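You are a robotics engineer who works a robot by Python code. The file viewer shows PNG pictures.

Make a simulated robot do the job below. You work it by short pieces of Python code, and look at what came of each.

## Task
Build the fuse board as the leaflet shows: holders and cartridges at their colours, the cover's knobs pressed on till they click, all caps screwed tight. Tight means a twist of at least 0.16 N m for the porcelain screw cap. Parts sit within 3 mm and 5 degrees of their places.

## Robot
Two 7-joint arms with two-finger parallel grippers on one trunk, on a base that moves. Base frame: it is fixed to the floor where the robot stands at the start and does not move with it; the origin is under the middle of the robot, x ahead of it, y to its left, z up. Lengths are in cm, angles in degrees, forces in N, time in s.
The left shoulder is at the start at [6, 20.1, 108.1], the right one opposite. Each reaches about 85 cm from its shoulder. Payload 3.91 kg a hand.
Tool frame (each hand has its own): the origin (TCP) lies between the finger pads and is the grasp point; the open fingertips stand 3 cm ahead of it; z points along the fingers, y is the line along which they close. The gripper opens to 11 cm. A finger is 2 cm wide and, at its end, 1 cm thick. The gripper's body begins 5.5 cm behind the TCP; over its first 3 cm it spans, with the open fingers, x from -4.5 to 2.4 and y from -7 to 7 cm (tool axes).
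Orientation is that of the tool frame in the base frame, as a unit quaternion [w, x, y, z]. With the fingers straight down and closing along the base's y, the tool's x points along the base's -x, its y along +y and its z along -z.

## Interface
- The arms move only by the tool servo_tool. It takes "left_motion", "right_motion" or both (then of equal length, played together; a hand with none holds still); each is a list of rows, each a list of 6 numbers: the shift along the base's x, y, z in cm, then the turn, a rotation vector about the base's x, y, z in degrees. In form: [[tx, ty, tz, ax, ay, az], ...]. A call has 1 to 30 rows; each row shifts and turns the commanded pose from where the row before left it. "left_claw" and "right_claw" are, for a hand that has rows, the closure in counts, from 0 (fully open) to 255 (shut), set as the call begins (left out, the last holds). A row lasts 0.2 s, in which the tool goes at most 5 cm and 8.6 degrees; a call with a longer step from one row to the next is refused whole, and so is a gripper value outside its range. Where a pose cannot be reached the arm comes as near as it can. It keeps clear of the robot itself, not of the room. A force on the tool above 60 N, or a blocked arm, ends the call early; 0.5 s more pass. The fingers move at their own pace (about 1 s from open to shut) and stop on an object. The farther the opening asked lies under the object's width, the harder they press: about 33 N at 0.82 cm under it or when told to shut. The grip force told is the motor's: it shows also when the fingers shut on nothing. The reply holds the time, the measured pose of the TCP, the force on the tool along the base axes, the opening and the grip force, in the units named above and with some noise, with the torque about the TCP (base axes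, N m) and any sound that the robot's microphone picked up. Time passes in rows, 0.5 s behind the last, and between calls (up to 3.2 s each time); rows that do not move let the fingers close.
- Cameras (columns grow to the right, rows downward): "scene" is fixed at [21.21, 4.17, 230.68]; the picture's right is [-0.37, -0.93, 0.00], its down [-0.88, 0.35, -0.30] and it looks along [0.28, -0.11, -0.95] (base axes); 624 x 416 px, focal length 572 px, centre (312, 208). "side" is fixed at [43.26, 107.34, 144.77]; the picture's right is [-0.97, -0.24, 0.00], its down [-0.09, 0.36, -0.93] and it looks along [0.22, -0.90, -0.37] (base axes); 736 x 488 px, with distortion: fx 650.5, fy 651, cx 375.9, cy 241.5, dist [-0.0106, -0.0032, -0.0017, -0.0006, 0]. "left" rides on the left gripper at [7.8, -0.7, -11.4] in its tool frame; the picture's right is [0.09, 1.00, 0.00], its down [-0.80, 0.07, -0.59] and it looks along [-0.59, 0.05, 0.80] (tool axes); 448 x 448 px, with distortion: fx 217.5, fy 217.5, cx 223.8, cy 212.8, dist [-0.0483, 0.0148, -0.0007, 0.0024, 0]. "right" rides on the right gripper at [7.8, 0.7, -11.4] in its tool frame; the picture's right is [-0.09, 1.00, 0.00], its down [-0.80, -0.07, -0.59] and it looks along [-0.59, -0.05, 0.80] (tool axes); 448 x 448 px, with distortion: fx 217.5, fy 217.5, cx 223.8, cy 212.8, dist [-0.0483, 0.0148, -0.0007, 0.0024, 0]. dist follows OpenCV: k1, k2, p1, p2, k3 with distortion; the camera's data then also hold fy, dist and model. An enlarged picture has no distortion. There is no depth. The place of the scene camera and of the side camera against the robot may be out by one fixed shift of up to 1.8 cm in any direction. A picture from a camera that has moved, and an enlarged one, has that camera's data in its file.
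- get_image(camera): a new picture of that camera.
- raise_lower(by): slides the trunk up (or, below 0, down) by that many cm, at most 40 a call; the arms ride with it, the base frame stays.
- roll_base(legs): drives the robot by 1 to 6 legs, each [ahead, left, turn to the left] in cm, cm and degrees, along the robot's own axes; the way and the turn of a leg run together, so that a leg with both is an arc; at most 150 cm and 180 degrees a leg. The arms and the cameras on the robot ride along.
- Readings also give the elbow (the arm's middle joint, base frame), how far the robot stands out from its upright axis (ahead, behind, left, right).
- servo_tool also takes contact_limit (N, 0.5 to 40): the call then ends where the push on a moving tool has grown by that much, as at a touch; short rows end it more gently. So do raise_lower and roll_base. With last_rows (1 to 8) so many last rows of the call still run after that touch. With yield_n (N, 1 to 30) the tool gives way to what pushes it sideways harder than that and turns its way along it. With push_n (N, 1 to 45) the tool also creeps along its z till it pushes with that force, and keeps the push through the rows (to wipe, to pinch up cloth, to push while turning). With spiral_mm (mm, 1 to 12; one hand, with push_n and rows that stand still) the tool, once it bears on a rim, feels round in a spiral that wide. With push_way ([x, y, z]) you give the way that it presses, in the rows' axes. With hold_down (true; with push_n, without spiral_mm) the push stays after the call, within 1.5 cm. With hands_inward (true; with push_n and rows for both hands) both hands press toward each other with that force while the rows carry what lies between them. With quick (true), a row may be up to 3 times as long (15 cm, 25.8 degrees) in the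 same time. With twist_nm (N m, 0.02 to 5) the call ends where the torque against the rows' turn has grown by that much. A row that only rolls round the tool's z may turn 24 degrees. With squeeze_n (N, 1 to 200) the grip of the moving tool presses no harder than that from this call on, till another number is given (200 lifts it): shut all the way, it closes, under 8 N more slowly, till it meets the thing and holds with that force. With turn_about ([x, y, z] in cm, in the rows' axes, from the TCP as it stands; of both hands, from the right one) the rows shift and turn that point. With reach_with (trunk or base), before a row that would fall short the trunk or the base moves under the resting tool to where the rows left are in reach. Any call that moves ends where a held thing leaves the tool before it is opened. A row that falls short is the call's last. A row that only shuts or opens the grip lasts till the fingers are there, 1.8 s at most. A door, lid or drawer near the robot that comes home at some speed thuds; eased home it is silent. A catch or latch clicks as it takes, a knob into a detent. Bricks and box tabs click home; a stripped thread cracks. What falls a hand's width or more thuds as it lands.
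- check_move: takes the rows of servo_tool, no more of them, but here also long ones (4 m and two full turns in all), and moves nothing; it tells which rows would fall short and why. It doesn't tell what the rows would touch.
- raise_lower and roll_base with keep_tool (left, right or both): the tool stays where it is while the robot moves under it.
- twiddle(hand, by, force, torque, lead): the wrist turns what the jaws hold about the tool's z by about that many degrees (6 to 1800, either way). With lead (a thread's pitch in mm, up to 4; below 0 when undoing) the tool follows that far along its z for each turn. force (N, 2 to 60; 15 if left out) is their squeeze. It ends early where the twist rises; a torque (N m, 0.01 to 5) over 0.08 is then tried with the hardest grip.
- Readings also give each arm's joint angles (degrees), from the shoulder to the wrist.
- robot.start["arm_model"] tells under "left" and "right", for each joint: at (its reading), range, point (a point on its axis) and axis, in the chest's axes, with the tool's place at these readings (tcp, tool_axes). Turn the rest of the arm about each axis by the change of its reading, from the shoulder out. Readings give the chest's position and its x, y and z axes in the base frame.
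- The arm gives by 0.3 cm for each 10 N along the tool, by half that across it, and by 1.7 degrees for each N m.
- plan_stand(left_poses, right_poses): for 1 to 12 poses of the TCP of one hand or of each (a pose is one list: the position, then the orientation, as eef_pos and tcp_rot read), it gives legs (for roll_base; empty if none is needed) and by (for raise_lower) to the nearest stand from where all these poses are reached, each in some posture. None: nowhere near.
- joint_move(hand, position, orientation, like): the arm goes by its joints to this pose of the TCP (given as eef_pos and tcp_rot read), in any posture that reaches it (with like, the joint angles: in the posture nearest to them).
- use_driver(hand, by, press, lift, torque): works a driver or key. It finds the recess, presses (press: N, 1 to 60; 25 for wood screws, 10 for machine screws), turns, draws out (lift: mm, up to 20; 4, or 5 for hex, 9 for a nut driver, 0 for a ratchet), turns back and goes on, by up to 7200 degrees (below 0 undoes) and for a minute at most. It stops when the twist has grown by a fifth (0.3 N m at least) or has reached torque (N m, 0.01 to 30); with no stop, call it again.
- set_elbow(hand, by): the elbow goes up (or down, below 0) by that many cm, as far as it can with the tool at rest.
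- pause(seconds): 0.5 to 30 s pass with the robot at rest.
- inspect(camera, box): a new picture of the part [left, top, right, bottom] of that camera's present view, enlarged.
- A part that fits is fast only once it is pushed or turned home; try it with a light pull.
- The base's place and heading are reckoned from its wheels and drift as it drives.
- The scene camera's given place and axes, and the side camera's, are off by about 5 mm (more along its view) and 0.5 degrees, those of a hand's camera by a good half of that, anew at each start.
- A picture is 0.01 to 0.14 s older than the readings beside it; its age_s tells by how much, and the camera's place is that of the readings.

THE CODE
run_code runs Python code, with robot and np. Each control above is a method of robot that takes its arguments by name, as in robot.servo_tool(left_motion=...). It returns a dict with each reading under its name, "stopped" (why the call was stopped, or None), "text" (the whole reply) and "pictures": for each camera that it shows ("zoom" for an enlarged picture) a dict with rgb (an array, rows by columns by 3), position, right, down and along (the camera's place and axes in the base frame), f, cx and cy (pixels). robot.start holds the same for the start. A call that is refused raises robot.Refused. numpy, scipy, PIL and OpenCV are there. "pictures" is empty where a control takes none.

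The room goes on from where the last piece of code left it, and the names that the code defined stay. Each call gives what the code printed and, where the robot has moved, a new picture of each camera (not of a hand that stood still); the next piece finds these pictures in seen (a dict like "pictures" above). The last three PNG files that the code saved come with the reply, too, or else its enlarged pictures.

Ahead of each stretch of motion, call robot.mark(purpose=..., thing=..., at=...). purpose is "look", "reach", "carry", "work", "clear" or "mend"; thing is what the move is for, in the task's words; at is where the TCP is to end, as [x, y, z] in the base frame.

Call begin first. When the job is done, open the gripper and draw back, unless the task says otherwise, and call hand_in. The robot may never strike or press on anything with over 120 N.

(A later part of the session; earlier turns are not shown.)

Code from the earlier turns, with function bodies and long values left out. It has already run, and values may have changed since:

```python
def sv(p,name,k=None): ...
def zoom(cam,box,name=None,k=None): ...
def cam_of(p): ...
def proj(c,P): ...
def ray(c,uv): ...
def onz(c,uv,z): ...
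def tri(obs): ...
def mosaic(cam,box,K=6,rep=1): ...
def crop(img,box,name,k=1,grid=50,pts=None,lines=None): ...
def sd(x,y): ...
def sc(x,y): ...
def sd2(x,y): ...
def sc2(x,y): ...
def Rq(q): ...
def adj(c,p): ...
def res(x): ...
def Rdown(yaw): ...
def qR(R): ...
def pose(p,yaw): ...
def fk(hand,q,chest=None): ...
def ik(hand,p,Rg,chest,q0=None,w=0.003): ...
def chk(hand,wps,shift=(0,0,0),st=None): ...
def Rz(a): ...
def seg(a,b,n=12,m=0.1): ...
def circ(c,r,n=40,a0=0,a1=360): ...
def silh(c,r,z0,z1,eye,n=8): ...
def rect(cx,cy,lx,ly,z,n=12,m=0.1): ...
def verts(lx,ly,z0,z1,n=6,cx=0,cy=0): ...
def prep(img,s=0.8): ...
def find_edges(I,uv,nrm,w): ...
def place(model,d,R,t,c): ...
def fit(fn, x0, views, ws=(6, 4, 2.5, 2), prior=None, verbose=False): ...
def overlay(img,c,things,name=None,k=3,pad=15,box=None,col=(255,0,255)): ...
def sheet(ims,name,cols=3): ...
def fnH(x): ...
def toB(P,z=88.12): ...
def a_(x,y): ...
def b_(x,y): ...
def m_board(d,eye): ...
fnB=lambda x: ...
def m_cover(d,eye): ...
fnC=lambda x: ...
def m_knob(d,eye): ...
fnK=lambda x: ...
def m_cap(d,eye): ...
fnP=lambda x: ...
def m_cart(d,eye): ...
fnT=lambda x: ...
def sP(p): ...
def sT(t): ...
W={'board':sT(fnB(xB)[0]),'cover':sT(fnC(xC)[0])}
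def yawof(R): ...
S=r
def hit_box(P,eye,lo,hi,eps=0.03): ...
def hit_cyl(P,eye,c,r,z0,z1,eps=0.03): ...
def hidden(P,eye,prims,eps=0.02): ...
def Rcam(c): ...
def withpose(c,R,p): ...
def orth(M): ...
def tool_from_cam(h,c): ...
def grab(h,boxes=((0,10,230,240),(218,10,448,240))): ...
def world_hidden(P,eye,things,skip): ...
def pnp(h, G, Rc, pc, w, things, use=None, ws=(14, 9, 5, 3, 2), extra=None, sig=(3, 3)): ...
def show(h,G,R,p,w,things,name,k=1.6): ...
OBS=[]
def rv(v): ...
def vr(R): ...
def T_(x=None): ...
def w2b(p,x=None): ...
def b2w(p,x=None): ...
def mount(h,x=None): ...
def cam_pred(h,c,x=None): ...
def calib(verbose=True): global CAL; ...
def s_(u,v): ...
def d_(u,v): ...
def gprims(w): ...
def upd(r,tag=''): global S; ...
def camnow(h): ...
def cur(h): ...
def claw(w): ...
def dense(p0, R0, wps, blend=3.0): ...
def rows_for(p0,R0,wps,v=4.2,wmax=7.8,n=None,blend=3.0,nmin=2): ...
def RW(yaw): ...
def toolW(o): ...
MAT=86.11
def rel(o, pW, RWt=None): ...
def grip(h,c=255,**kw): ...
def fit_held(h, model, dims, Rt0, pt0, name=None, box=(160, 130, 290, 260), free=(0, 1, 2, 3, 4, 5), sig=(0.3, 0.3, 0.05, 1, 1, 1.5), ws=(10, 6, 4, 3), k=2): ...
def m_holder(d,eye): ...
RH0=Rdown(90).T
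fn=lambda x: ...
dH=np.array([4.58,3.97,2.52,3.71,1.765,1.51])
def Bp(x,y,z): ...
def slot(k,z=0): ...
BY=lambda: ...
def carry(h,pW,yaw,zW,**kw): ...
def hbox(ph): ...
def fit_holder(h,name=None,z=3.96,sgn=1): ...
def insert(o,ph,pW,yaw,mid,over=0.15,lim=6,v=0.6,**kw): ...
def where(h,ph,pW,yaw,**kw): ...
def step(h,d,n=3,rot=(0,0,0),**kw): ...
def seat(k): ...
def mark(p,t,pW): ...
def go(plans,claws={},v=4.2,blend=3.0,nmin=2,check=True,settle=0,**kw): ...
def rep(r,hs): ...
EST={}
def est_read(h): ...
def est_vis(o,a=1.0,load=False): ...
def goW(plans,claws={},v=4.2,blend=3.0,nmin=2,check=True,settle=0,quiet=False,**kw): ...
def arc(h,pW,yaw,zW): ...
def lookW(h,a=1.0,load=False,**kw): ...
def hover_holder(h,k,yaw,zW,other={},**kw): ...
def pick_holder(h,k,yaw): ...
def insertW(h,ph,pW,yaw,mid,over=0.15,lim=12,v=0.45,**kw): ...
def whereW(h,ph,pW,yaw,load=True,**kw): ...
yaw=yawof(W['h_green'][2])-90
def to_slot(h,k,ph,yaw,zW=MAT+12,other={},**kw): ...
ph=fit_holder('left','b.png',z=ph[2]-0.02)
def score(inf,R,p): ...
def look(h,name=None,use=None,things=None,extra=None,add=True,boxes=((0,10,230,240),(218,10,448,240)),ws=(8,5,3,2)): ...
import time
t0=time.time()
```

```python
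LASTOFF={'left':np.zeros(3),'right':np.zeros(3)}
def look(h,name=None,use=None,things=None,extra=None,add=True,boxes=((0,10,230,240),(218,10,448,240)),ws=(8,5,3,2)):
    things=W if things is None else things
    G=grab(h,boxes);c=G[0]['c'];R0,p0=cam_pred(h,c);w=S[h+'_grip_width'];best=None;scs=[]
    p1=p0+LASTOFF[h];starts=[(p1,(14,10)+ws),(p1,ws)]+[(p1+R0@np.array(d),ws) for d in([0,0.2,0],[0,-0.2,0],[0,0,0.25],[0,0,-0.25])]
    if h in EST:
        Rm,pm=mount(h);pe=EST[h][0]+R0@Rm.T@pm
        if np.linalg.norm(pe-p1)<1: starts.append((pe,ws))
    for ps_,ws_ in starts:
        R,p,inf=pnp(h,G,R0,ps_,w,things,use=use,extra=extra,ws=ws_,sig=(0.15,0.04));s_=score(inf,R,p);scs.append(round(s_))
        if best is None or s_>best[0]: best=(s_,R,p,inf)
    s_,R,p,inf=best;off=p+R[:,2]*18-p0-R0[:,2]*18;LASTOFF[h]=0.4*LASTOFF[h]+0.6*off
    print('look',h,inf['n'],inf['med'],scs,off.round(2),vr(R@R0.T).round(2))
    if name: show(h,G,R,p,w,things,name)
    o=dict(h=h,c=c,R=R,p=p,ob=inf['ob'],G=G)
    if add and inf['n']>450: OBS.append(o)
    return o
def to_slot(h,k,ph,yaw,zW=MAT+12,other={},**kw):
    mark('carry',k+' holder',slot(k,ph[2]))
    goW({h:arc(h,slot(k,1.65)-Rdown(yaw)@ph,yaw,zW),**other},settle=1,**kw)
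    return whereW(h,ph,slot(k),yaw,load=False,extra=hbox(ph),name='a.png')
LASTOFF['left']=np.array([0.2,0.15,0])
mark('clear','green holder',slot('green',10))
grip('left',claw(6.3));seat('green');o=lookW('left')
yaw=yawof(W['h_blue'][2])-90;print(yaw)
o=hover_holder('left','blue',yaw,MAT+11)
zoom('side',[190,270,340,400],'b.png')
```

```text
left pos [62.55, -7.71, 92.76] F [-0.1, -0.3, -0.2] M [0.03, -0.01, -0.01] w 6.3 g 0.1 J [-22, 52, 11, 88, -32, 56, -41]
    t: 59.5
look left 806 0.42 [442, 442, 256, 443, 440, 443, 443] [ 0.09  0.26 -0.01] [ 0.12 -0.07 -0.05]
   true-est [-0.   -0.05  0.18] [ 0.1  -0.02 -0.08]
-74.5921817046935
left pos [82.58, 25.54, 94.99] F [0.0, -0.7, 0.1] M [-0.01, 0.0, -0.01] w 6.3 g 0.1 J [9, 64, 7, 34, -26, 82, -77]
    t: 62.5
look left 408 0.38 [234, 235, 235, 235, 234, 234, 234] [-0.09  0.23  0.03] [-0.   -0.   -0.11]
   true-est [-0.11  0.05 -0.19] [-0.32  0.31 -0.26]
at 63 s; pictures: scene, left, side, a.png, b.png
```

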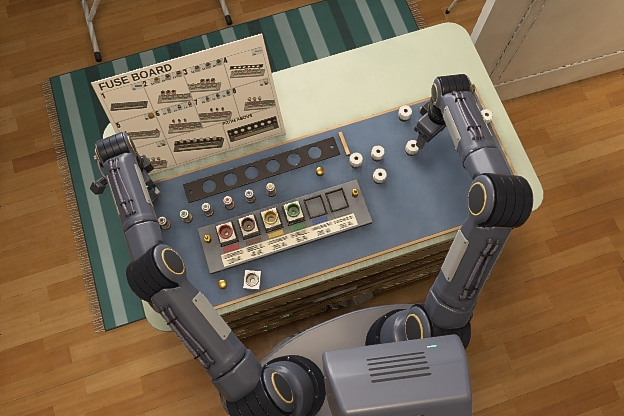

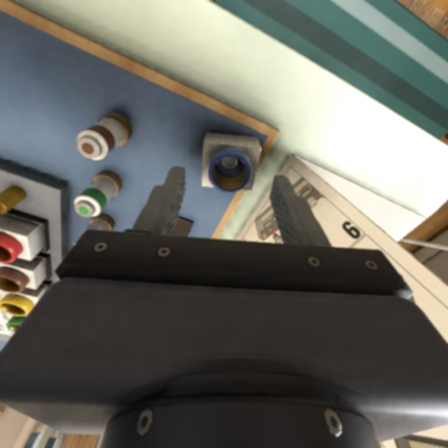

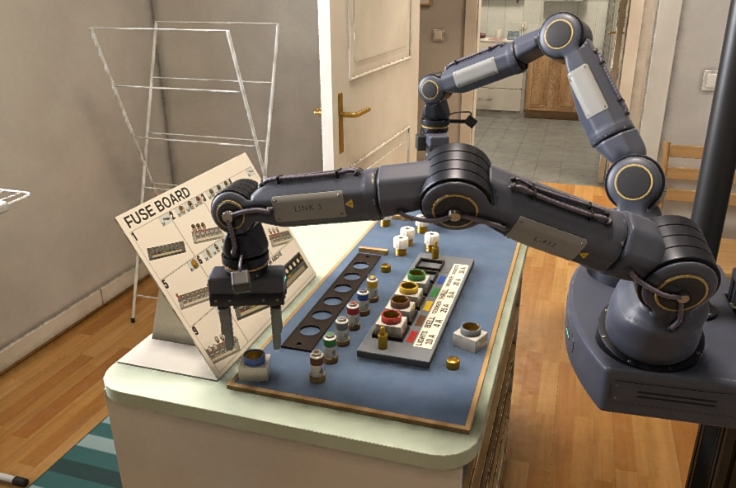

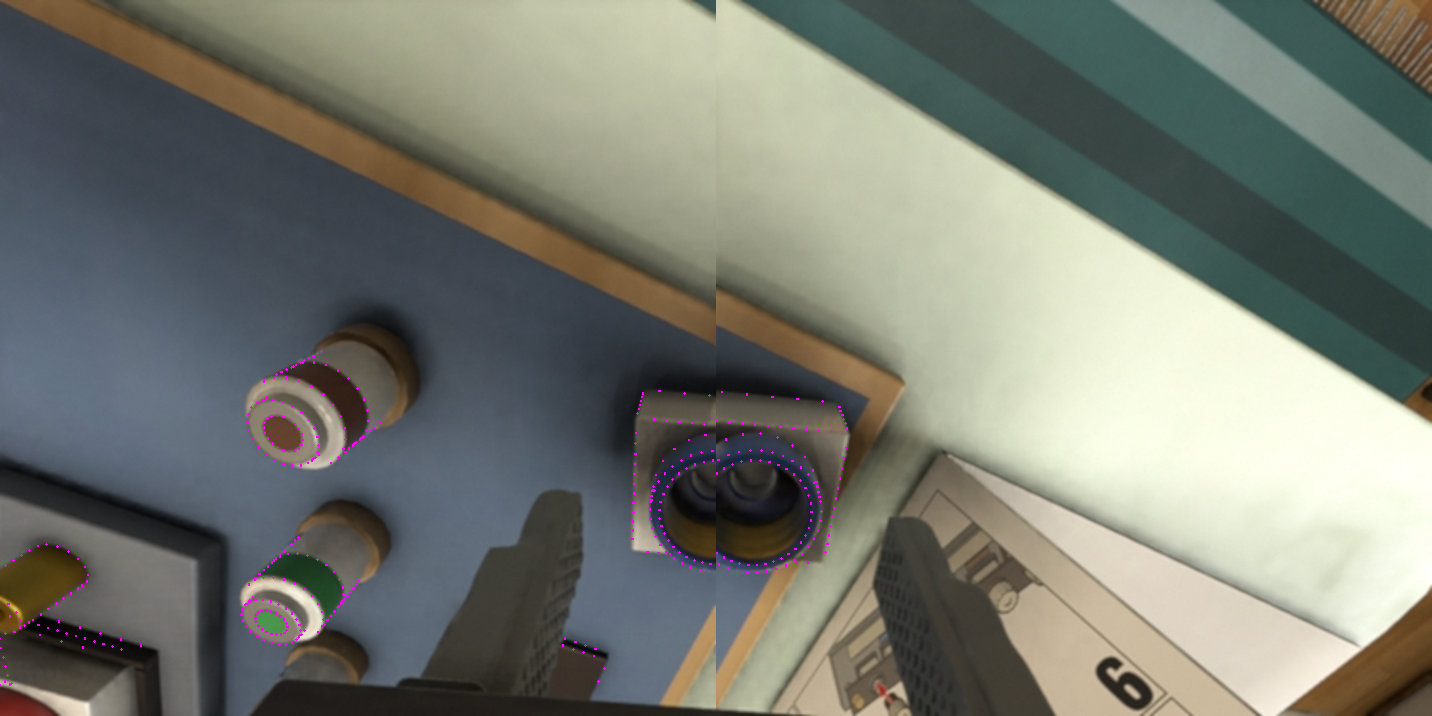

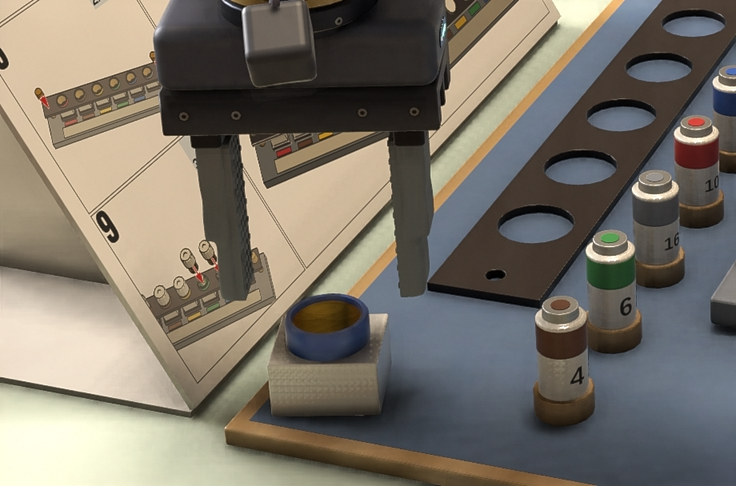

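```python
ph=pick_holder('left','blue',yaw)
assert 4.4<S['left_grip_width']<4.65
e=to_slot('left','blue',ph,BY()-90,zW=MAT+12.5,blend=2.0)
ph=fit_holder('left','b.png',z=ph[2]-0.02)
```

```text
left pos [82.68, 25.63, 90.95] F [0.0, 0.8, 0.4] M [0.01, 0.01, 0.03] w 6.3 g 0.0 J [10, 67, 7, 35, -26, 77, -76]
    t: 64.1
left pos [82.49, 25.68, 91.01] F [-1.5, 0.2, 1.7] M [-0.02, 0.01, 0.0] w 4.5 g 32.9 J [10, 67, 7, 36, -26, 77, -76]
    t: 65.3
held [ 0.02  0.03  0.02  0.04  1.5  -0.49] 195 0.55
in hand [0.02 0.03 4.12]
left pos [62.25, -13.83, 93.96] F [0.0, 0.3, -0.7] M [-0.03, -0.02, 0.04] w 4.5 g 33.2 J [-28, 57, 12, 80, -31, 61, -38]
    t: 69.2
look left 616 0.43 [354, 353, 354, 221, 344, 235, 353] [0.14 0.13 0.09] [-0.01 -0.31 -0.09]
   true-est [ 0.02 -0.12 -0.25] [-0.24 -0.02 -0.04]
part-goal [ 0.02 -0.14  1.4 ] [-0.24 -0.02 -0.04]
held [ 0.03  0.02 -0.02  0.1   0.61 -0.03] 193 0.71
in hand [0.03 0.02 4.08]
at 69 s; pictures: scene, left, side, a.png, b.png
```

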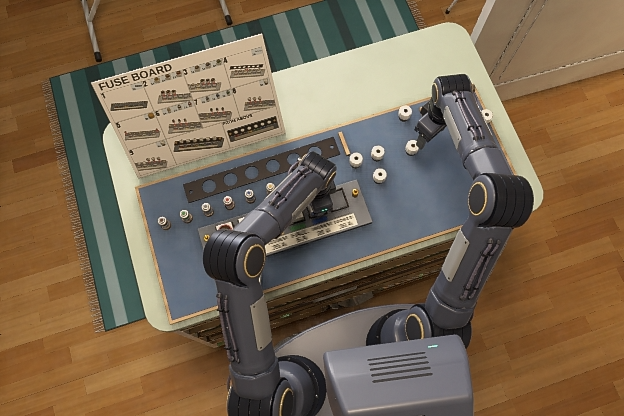

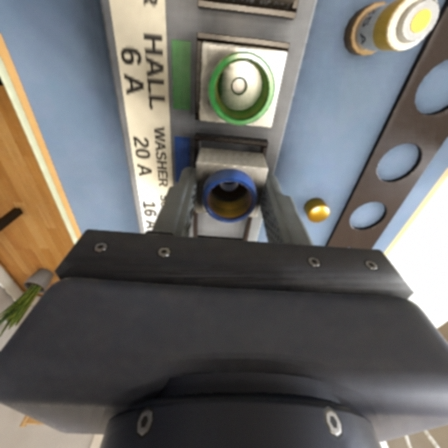

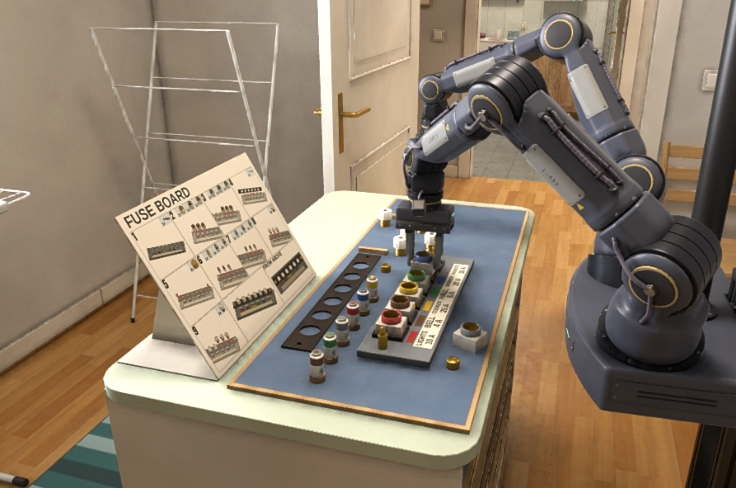

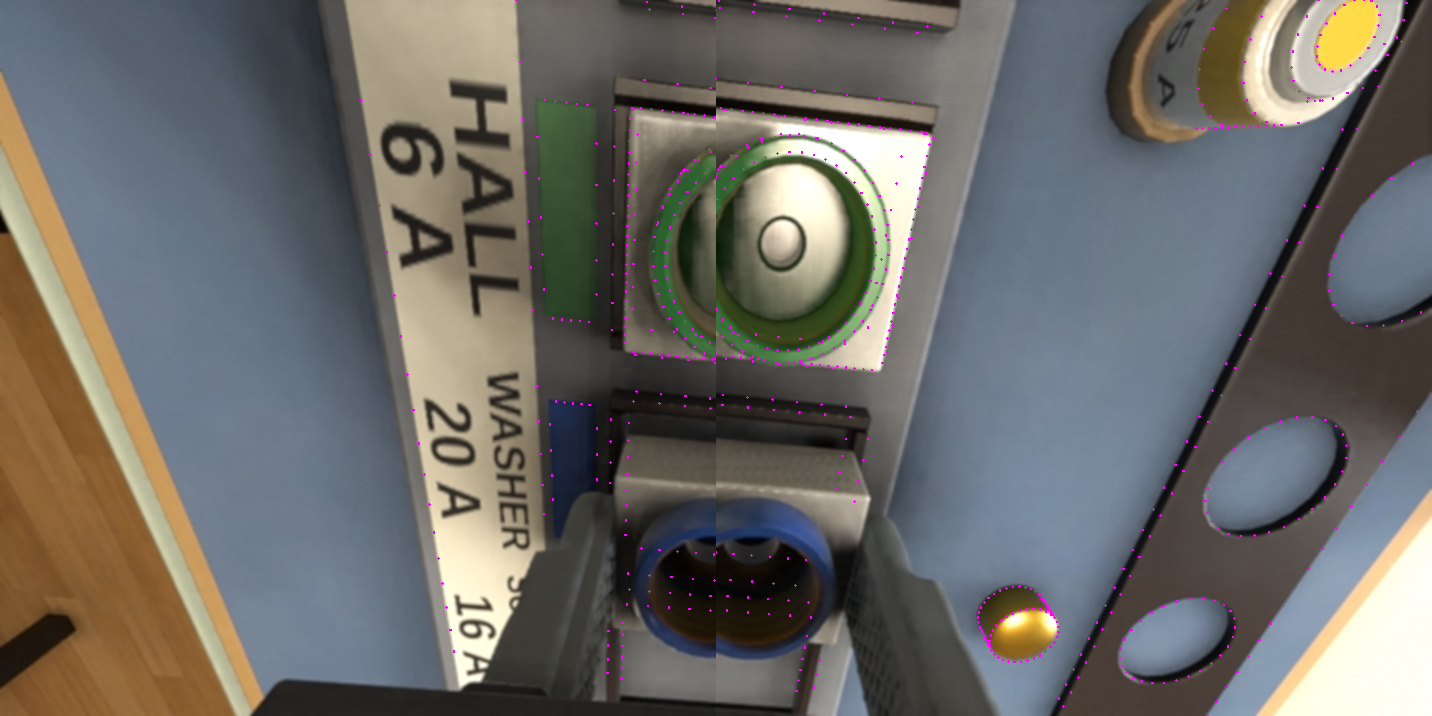

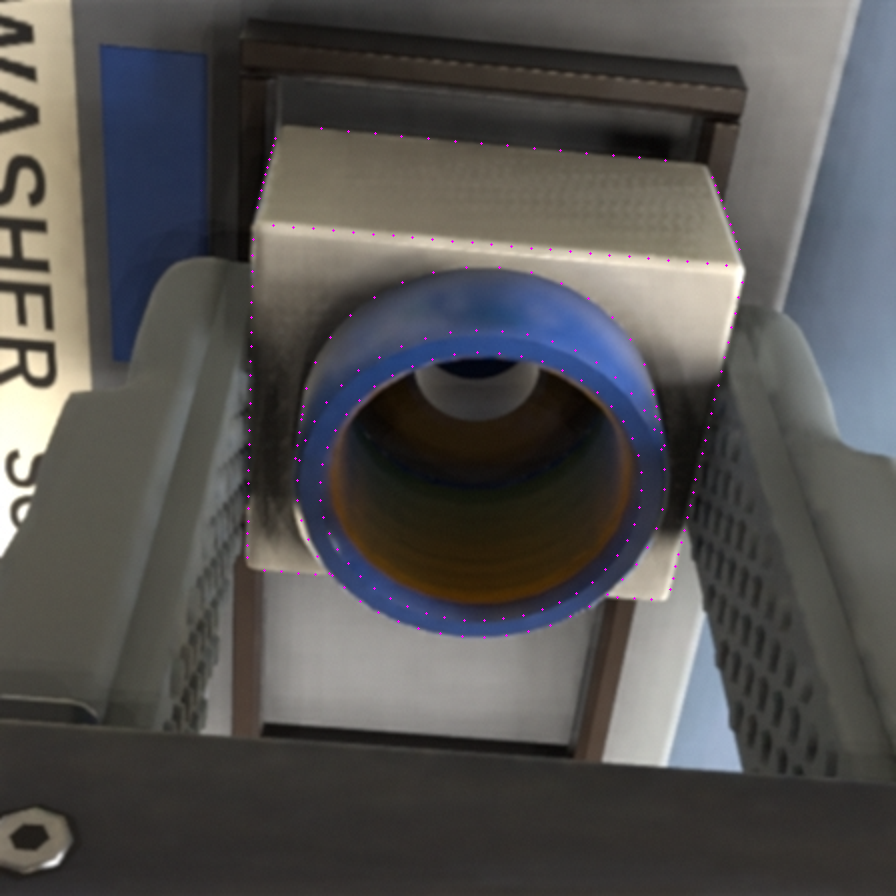

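```python
r=insertW('left',ph,slot('blue'),BY()-90,1.2)
e=whereW('left',ph,slot('blue'),BY()-90,extra=hbox(ph))
assert abs(e[2])<0.1
mark('clear','blue holder',slot('blue',10))
grip('left',claw(6.0));seat('blue');o=lookW('left')
yaw=yawof(W['h_grey'][2])-90;print(yaw)
o=hover_holder('left','grey',yaw,MAT+11)
```

```text
left pos [62.24, -13.49, 92.49] F [-0.1, -1.1, -0.2] M [-0.12, 0.01, -0.02] w 4.5 g 33.0 J [-28, 58, 12, 81, -31, 58, -38]
    t: 70.5
look left 562 0.42 [314, 314, 284, 297, 315, 298, 314] [0.01 0.13 0.04] [-0.27 -0.17 -0.03]
   true-est [-0.06  0.11  0.13] [-0.44 -0.01 -0.03]
part-goal [-0.06  0.08 -0.02] [-0.44 -0.01 -0.03]
left pos [62.08, -13.46, 92.53] F [-0.7, 0.2, 0.2] M [-0.02, -0.02, -0.02] w 6.03 g 0.1 J [-28, 58, 12, 80, -31, 59, -38]
    t: 71.3
look left 767 0.51 [348, 348, 303, 352, 300, 350, 348] [ 0.17  0.18 -0.05] [-0.21 -0.07 -0.13]
   true-est [ 0.08  0.04 -0.07] [0.21 0.13 0.08]
-115.69768467542941
left pos [50.02, 8.44, 95.26] F [-0.1, -0.2, -0.7] M [0.01, 0.0, 0.01] w 6.03 g 0.1 J [-5, 23, 14, 125, -36, 46, -68]
    t: 73.5
look left 893 0.46 [477, 477, 473, 477, 478, 477, 476] [0.1  0.23 0.02] [-0.13 -0.21 -0.31]
   true-est [-0.01 -0.01 -0.12] [-0.05 -0.07 -0.44]
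at 74 s; pictures: scene, left, side, a.png
```

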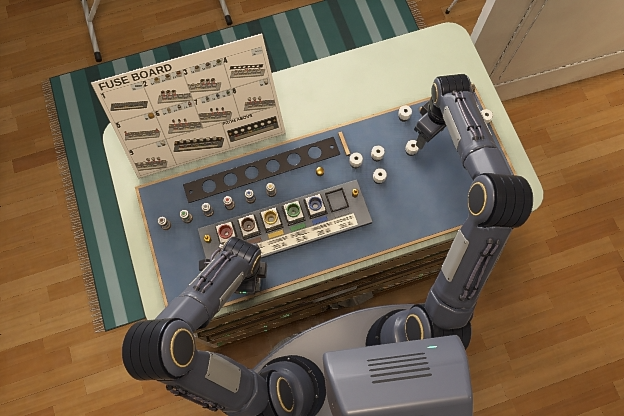

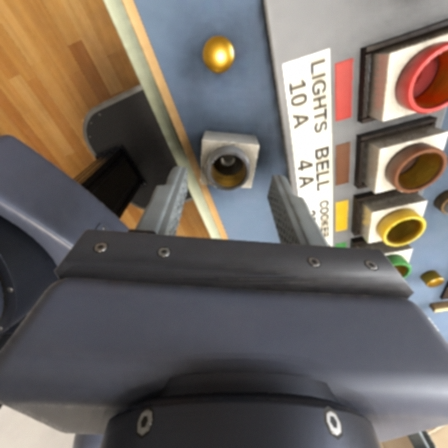

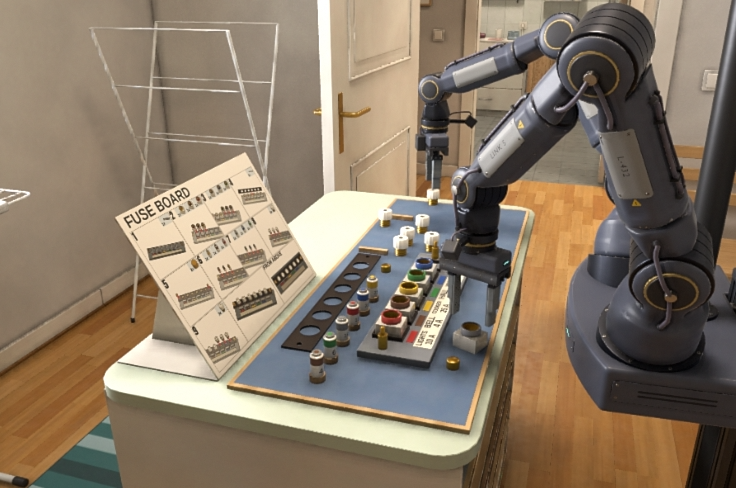

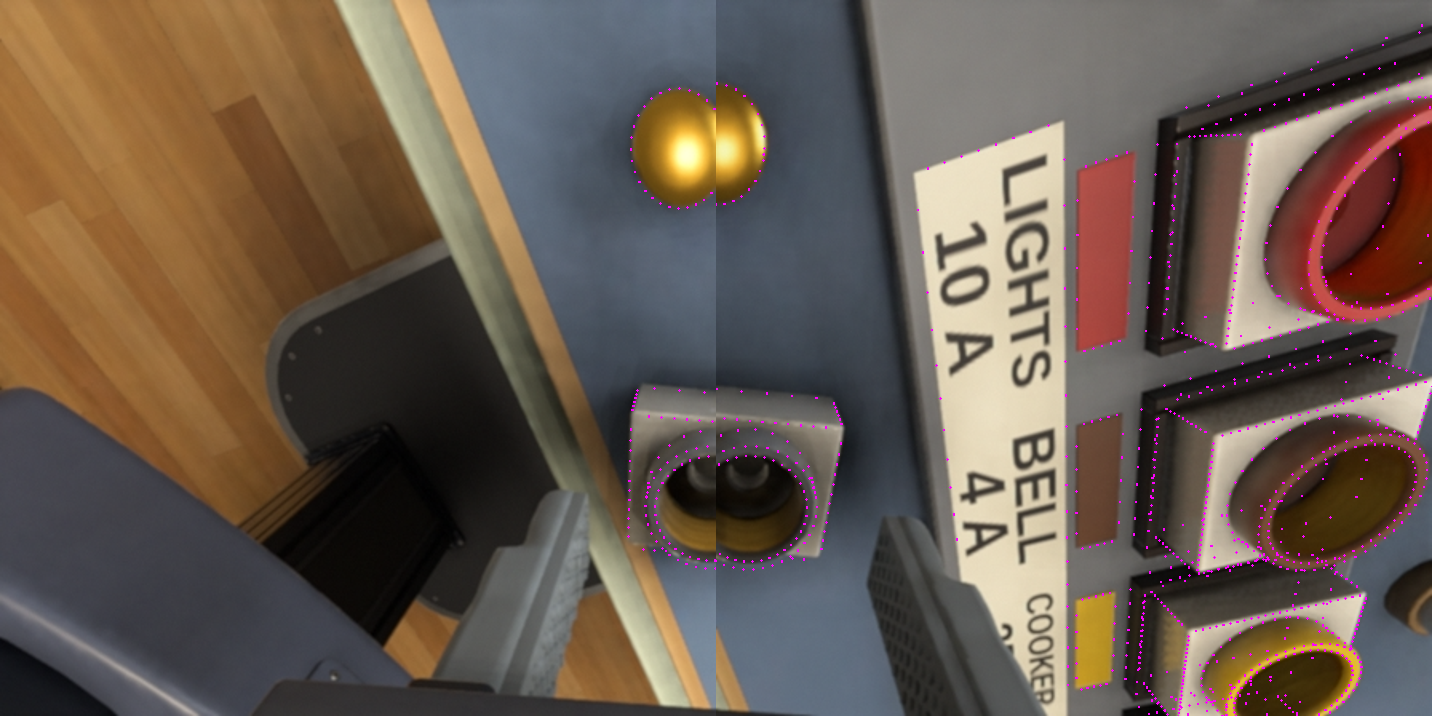

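```python
ph=pick_holder('left','grey',yaw)
assert 4.4<S['left_grip_width']<4.65
e=to_slot('left','grey',ph,BY()-90,zW=MAT+12.0,blend=2.0)
ph=fit_holder('left','b.png',z=ph[2]-0.02)
```

```text
left pos [49.98, 8.54, 91.26] F [0.0, -0.6, -0.4] M [-0.01, -0.02, -0.02] w 6.03 g 0.0 J [-6, 29, 11, 127, -42, 38, -64]
    t: 74.6
left pos [49.99, 8.51, 91.26] F [-1.0, -0.2, 1.4] M [0.06, 0.02, 0.04] w 4.5 g 33.0 J [-6, 29, 11, 127, -42, 38, -63]
    t: 76.0
held [ 0.06  0.02 -0.01  0.02 -0.1   0.7 ] 174 0.73
in hand [0.06 0.02 4.09]
left pos [61.74, -19.49, 94.42] F [-0.1, -0.1, -1.2] M [0.0, 0.01, -0.01] w 4.5 g 32.7 J [-34, 63, 13, 70, -30, 65, -35]
    t: 79.0
look left 543 0.43 [297, 297, 177, 299, 168, 299, 298] [ 0.31  0.33 -0.12] [ 0.    0.04 -0.06]
   true-est [ 0.07 -0.01  0.11] [0.09 0.12 0.24]
part-goal [ 0.06 -0.    1.76] [0.09 0.12 0.24]
held [ 0.    0.02 -0.01 -0.05 -1.33  0.46] 159 0.49
in hand [0.   0.02 4.06]
at 79 s; pictures: scene, left, side, a.png, b.png
```

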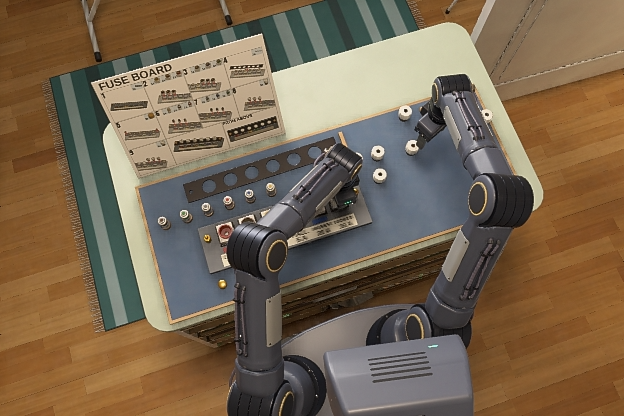

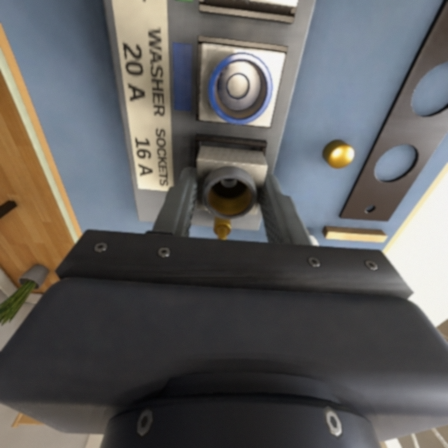

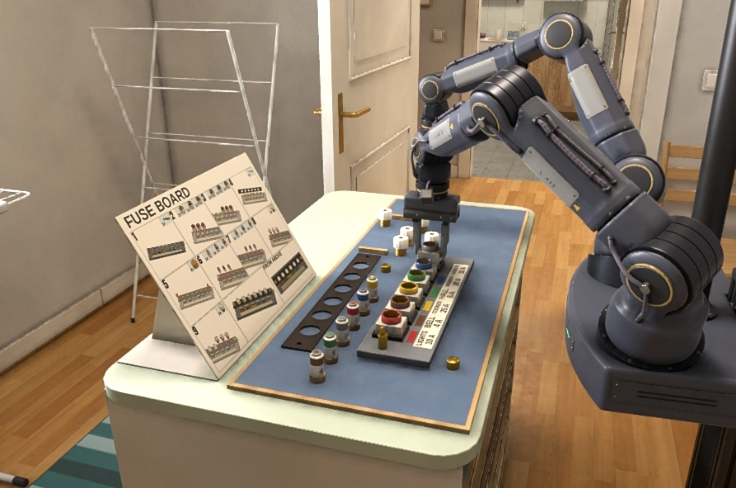

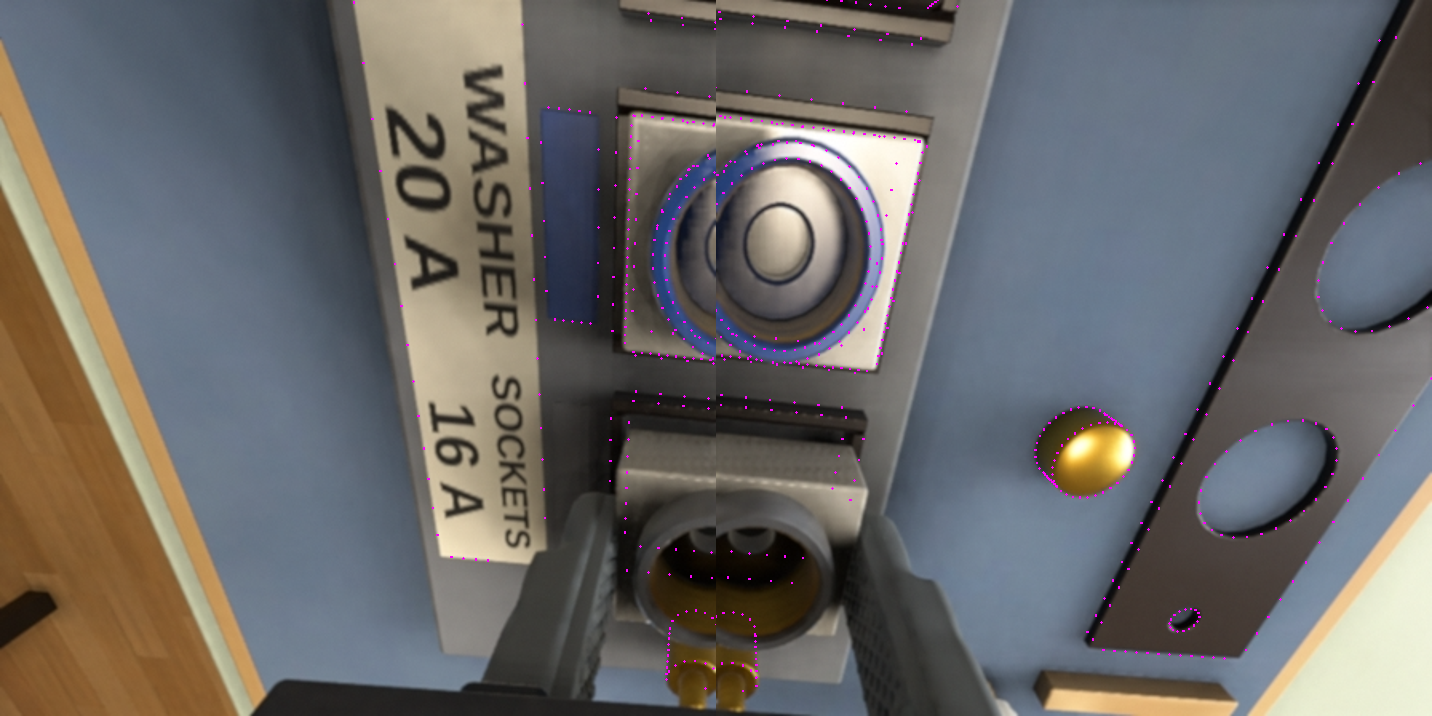

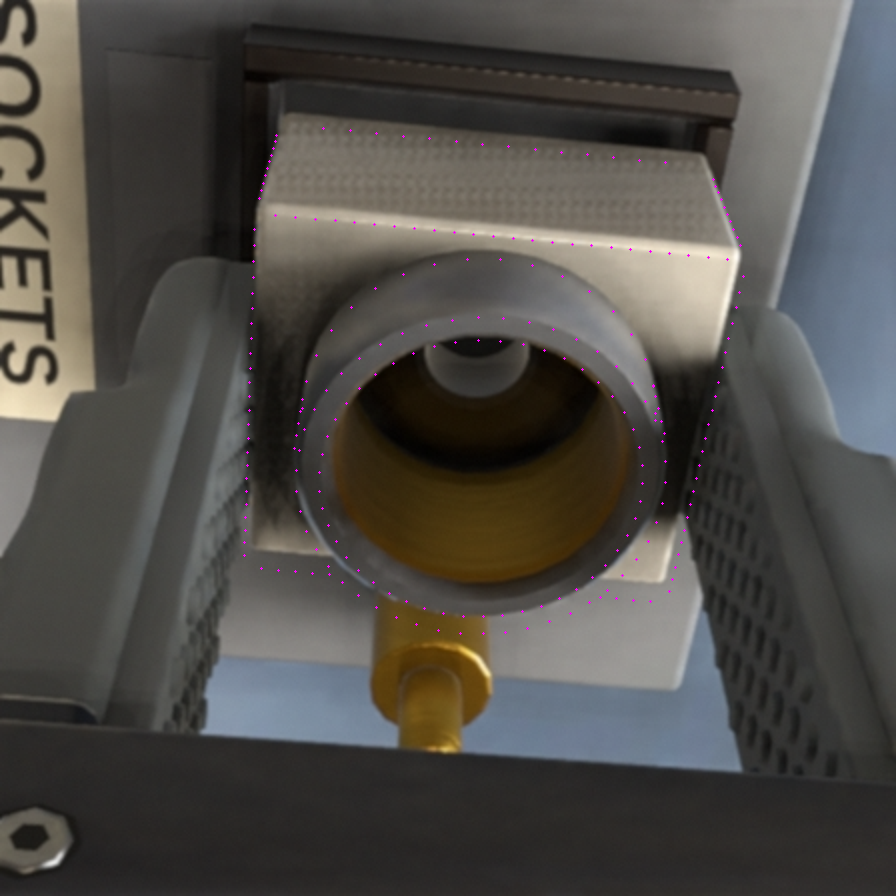

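```python
def fit_held(h,model,dims,Rt0,pt0,name=None,box=(160,130,290,260),sig=(0.3,0.1,0.15,0.1,0.1,0.4),ws=(7,5,3,3),k=2,starts=None):
    g=grab(h,[box])[0];Rm,pm=mount(h);c=withpose(g['c'],Rm,pm);w=S[h+'_grip_width']
    fn=lambda x:[(model,dims,rv(x[3:])@Rt0,pt0+x[:3])];best=None;sc_=[]
    for dx,dz in (starts or [(a,b) for a in(0,-0.15,0.15) for b in(0,-0.25,0.25)]):
        x,inf=fit(fn,np.r_[dx,0,dz,0,0,0]+1e-4,[(g['I'],c,lambda uv,P:~hidden(P,pm,gprims(w),0))],ws=ws,prior=lambda x:x/np.array(sig))
        s_=0
        for vi,kk,ok,u,n,wt in inf['ob']:
            e=((proj(c,place(*fn(x)[0],c)[0][ok])-u)*n).sum(1);s_+=(wt*np.exp(-0.5*(e/1.0)**2)).sum()
        sc_.append(round(s_))
        if best is None or s_>best[0]: best=(s_,x,inf)
    s_,x,inf=best
    if name: overlay(g['rgb'],c,fn(x),name,k=k,box=[0,0,448,448])
    print('held',x.round(2),inf['n'],round(inf['med'],2),sc_);return fn(x)[0][2],fn(x)[0][3]
def fit_holder(h,name=None,z=4.1):
    Rh,p_=fit_held(h,m_holder,dH,RH0,np.array([0,0,z]),name);print('in hand',p_.round(2));return p_
ph=fit_holder('left','b.png',z=4.2)
```

```text
held [ 0.05  0.02  0.17  0.07 -0.09  0.24] 180 0.65 [109, 96, 112, 54, 51, 110, 112, 109, 117]
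in hand [0.05 0.02 4.37]
at 79 s; pictures: b.png
```

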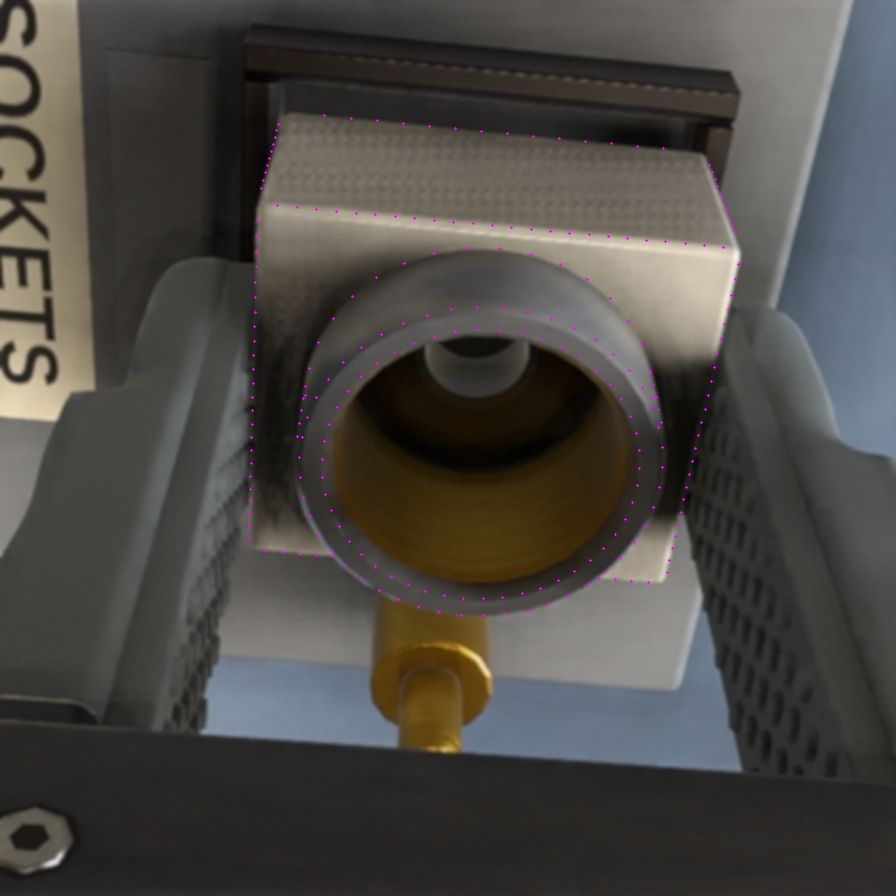

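```python
r=insertW('left',ph,slot('grey'),BY()-90,1.25)
e=whereW('left',ph,slot('grey'),BY()-90,extra=hbox(ph),name='a.png')
zoom('side',[385,215,485,300],'b.png')
```

```text
left pos [61.79, -19.74, 93.04] F [-0.1, 1.7, 1.6] M [0.01, 0.04, 0.01] w 4.5 g 33.3 J [-33, 64, 13, 70, -30, 64, -35]
    t: 80.2
look left 508 0.4 [287, 287, 287, 190, 288, 245, 287] [ 0.2   0.17 -0.02] [-0.01  0.12 -0.1 ]
   true-est [ 0.02 -0.05  0.21] [ 0.23  0.25 -0.27]
part-goal [-0.   -0.03  0.06] [ 0.23  0.25 -0.27]
at 80 s; pictures: scene, left, side, a.png, b.png
```

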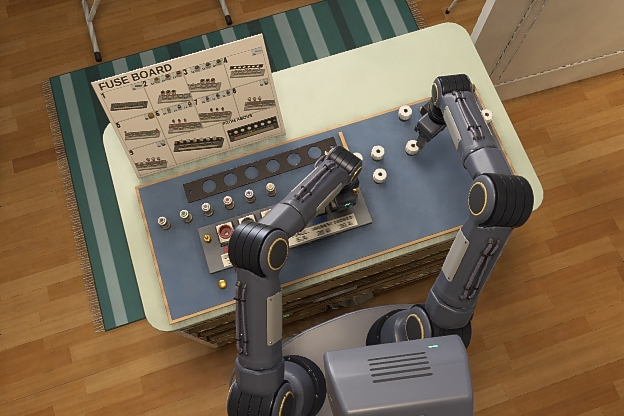

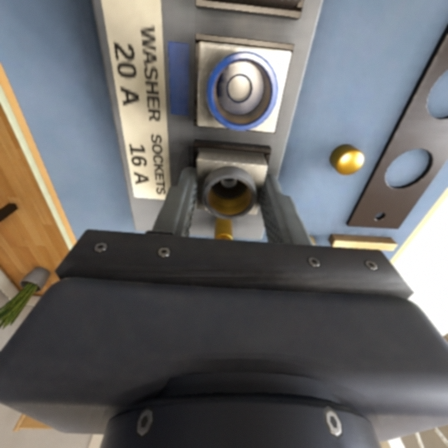

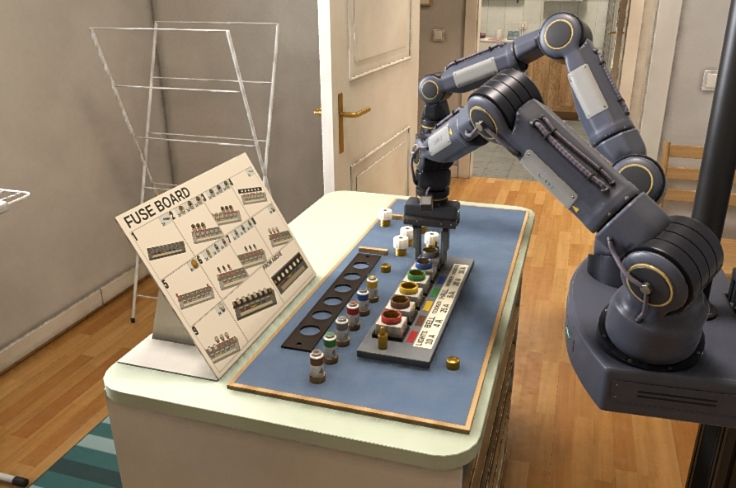

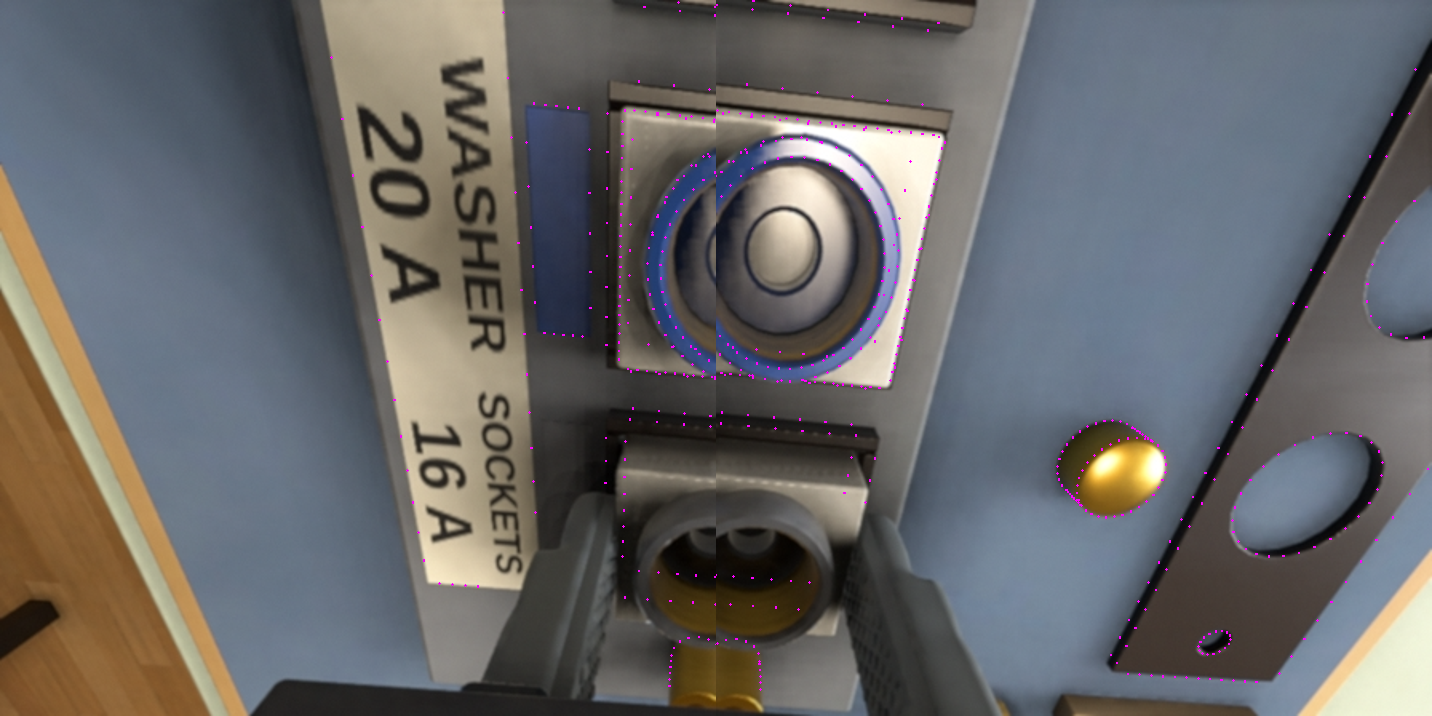

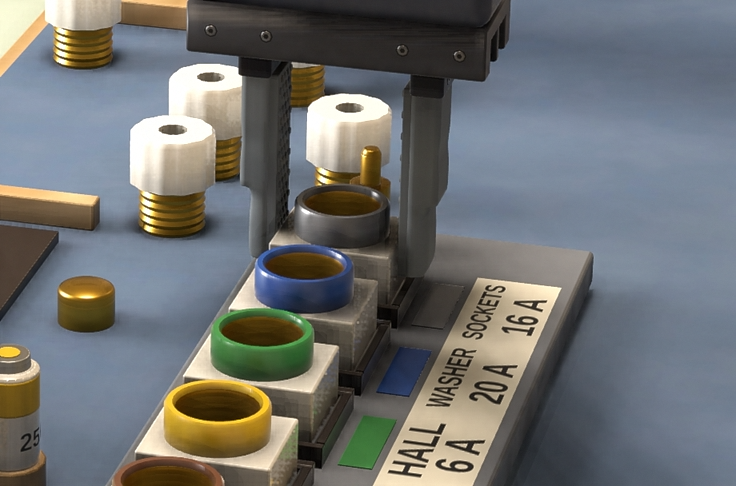

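```python
mark('clear','grey holder',slot('grey',10))
grip('left',claw(6.8));seat('grey');o=lookW('left')
cv=W['cover'];yaw=yawof(cv[2])-90
mark('reach','cover',cv[3]+[0,0,3])
goW({'left':arc('left',cv[3]+[0,0,4.6],yaw,MAT+11.5)},blend=2.0,settle=1)
o=lookW('left',name='a.png')
zoom('side',[310,240,410,320],'b.png')
```

```text
left pos [61.69, -19.73, 92.67] F [0.3, 0.1, -0.5] M [0.03, -0.02, 0.01] w 6.85 g 0.0 J [-34, 65, 13, 70, -30, 63, -35]
    t: 81.4
look left 690 0.45 [347, 348, 347, 323, 348, 349, 348] [ 0.21  0.18 -0.05] [-0.14  0.14 -0.26]
   true-est [-0.03 -0.   -0.16] [-0.26 -0.12 -0.14]
left pos [77.88, -4.45, 91.37] F [-0.2, -0.9, 0.2] M [0.01, -0.03, -0.01] w 6.85 g 0.1 J [-15, 70, 11, 48, -31, 72, -61]
    t: 83.8
look left 419 0.49 [196, 196, 196, 116, 196, 196, 196] [0.17 0.14 0.12] [-0.01  0.02 -0.1 ]
   true-est [-0.01 -0.06 -0.11] [0.15 0.03 0.11]
at 84 s; pictures: scene, left, side, a.png, b.png
```

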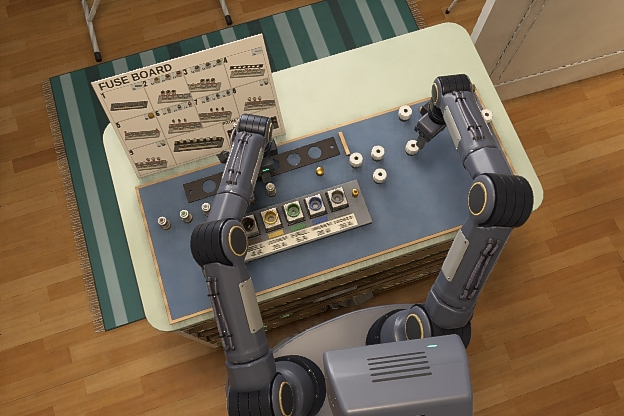

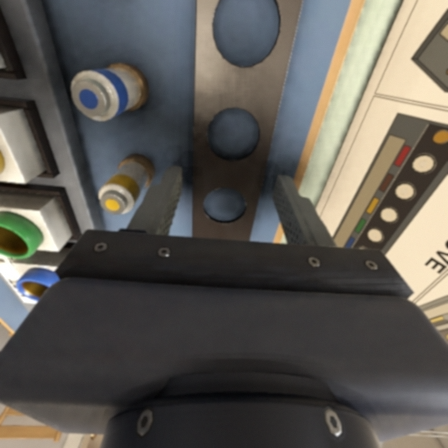

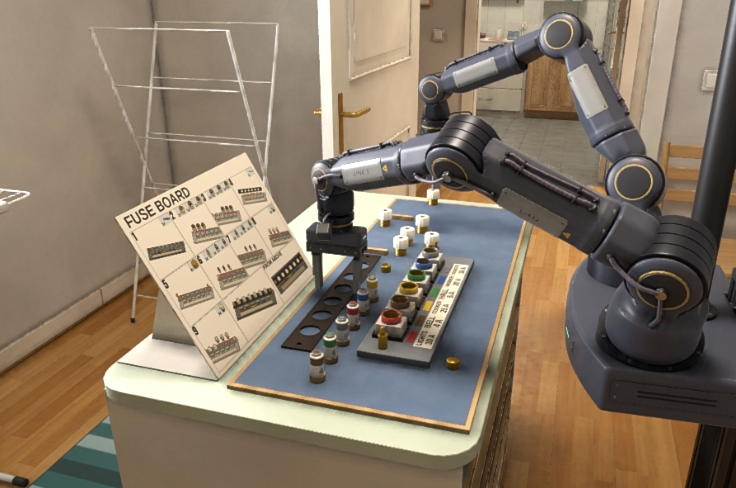

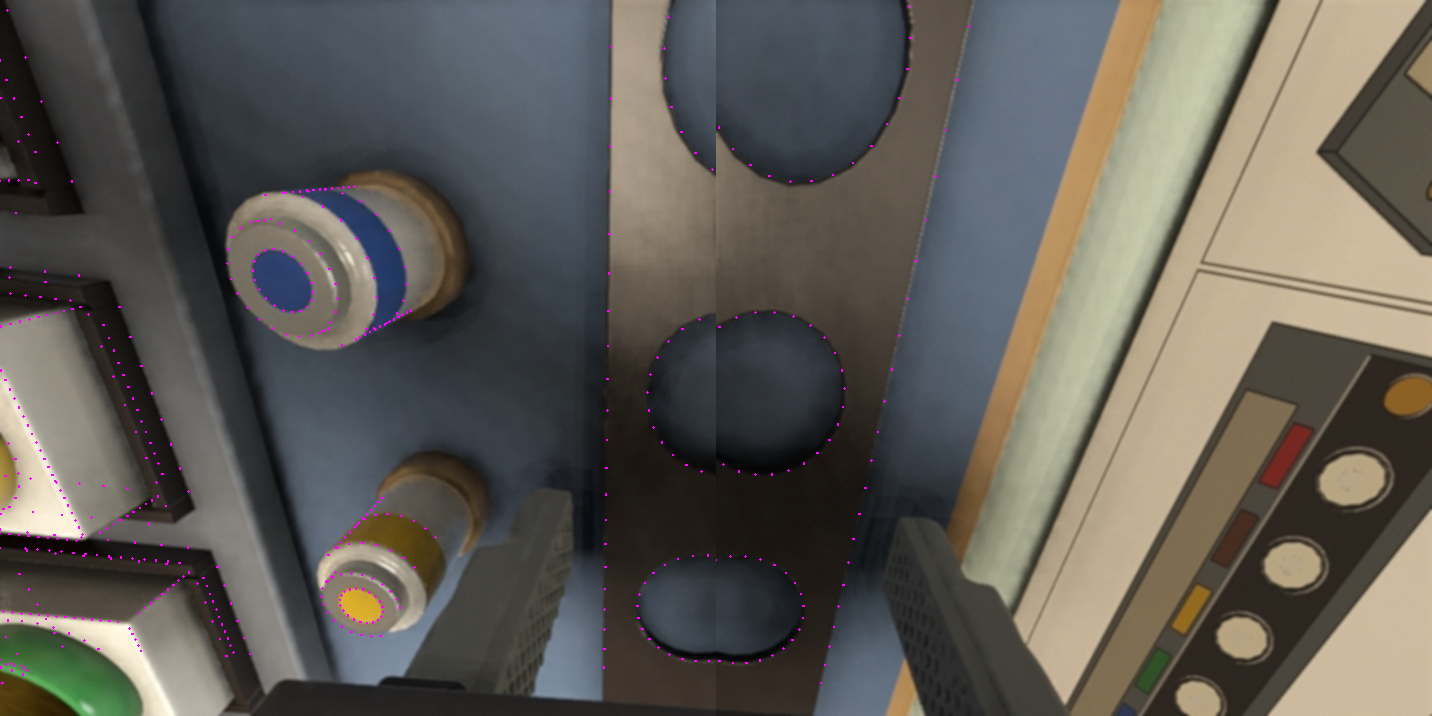

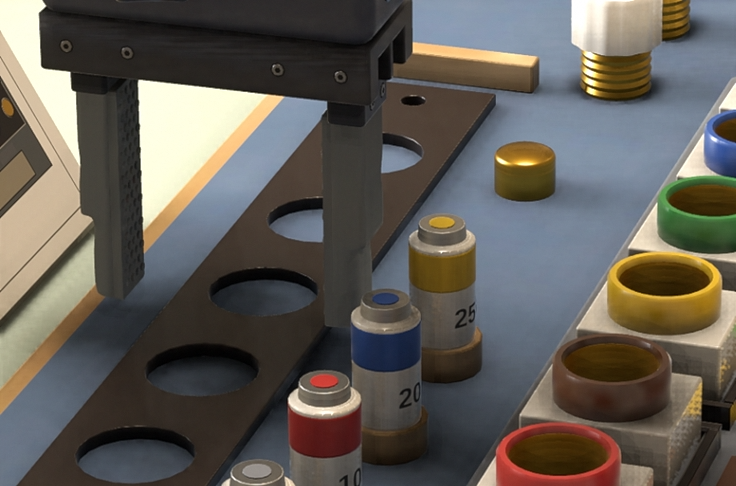

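```python
r=goW({'left':[(cv[3]+[0,0,3.6],Rdown(yaw),0.2),(cv[3]+[0,0,2.75],None)]},v=0.4,contact_limit=3,check=False)
o=lookW('left',load=True,name='a.png');p,R=toolW(o);print((p-cv[3]).round(2),vr(R@Rdown(yaw).T).round(2))
zoom('side',[305,260,375,320],'b.png')
```

```text
left pos [77.83, -4.38, 89.9] F [-0.7, -1.8, 0.9] M [-0.09, 0.05, 0.06] w 6.85 g 0.3 J [-15, 72, 11, 48, -31, 71, -61]
    t: 85.2
look left 306 0.43 [147, 147, 74, 147, 150, 146, 147] [ 0.16  0.27 -0.05] [-0.27  0.06 -0.  ]
   true-est [0.01 0.02 0.28] [ 0.   -0.03  0.13]
[0.01 0.02 3.03] [ 0.   -0.03  0.13]
at 85 s; pictures: scene, left, side, a.png, b.png
```

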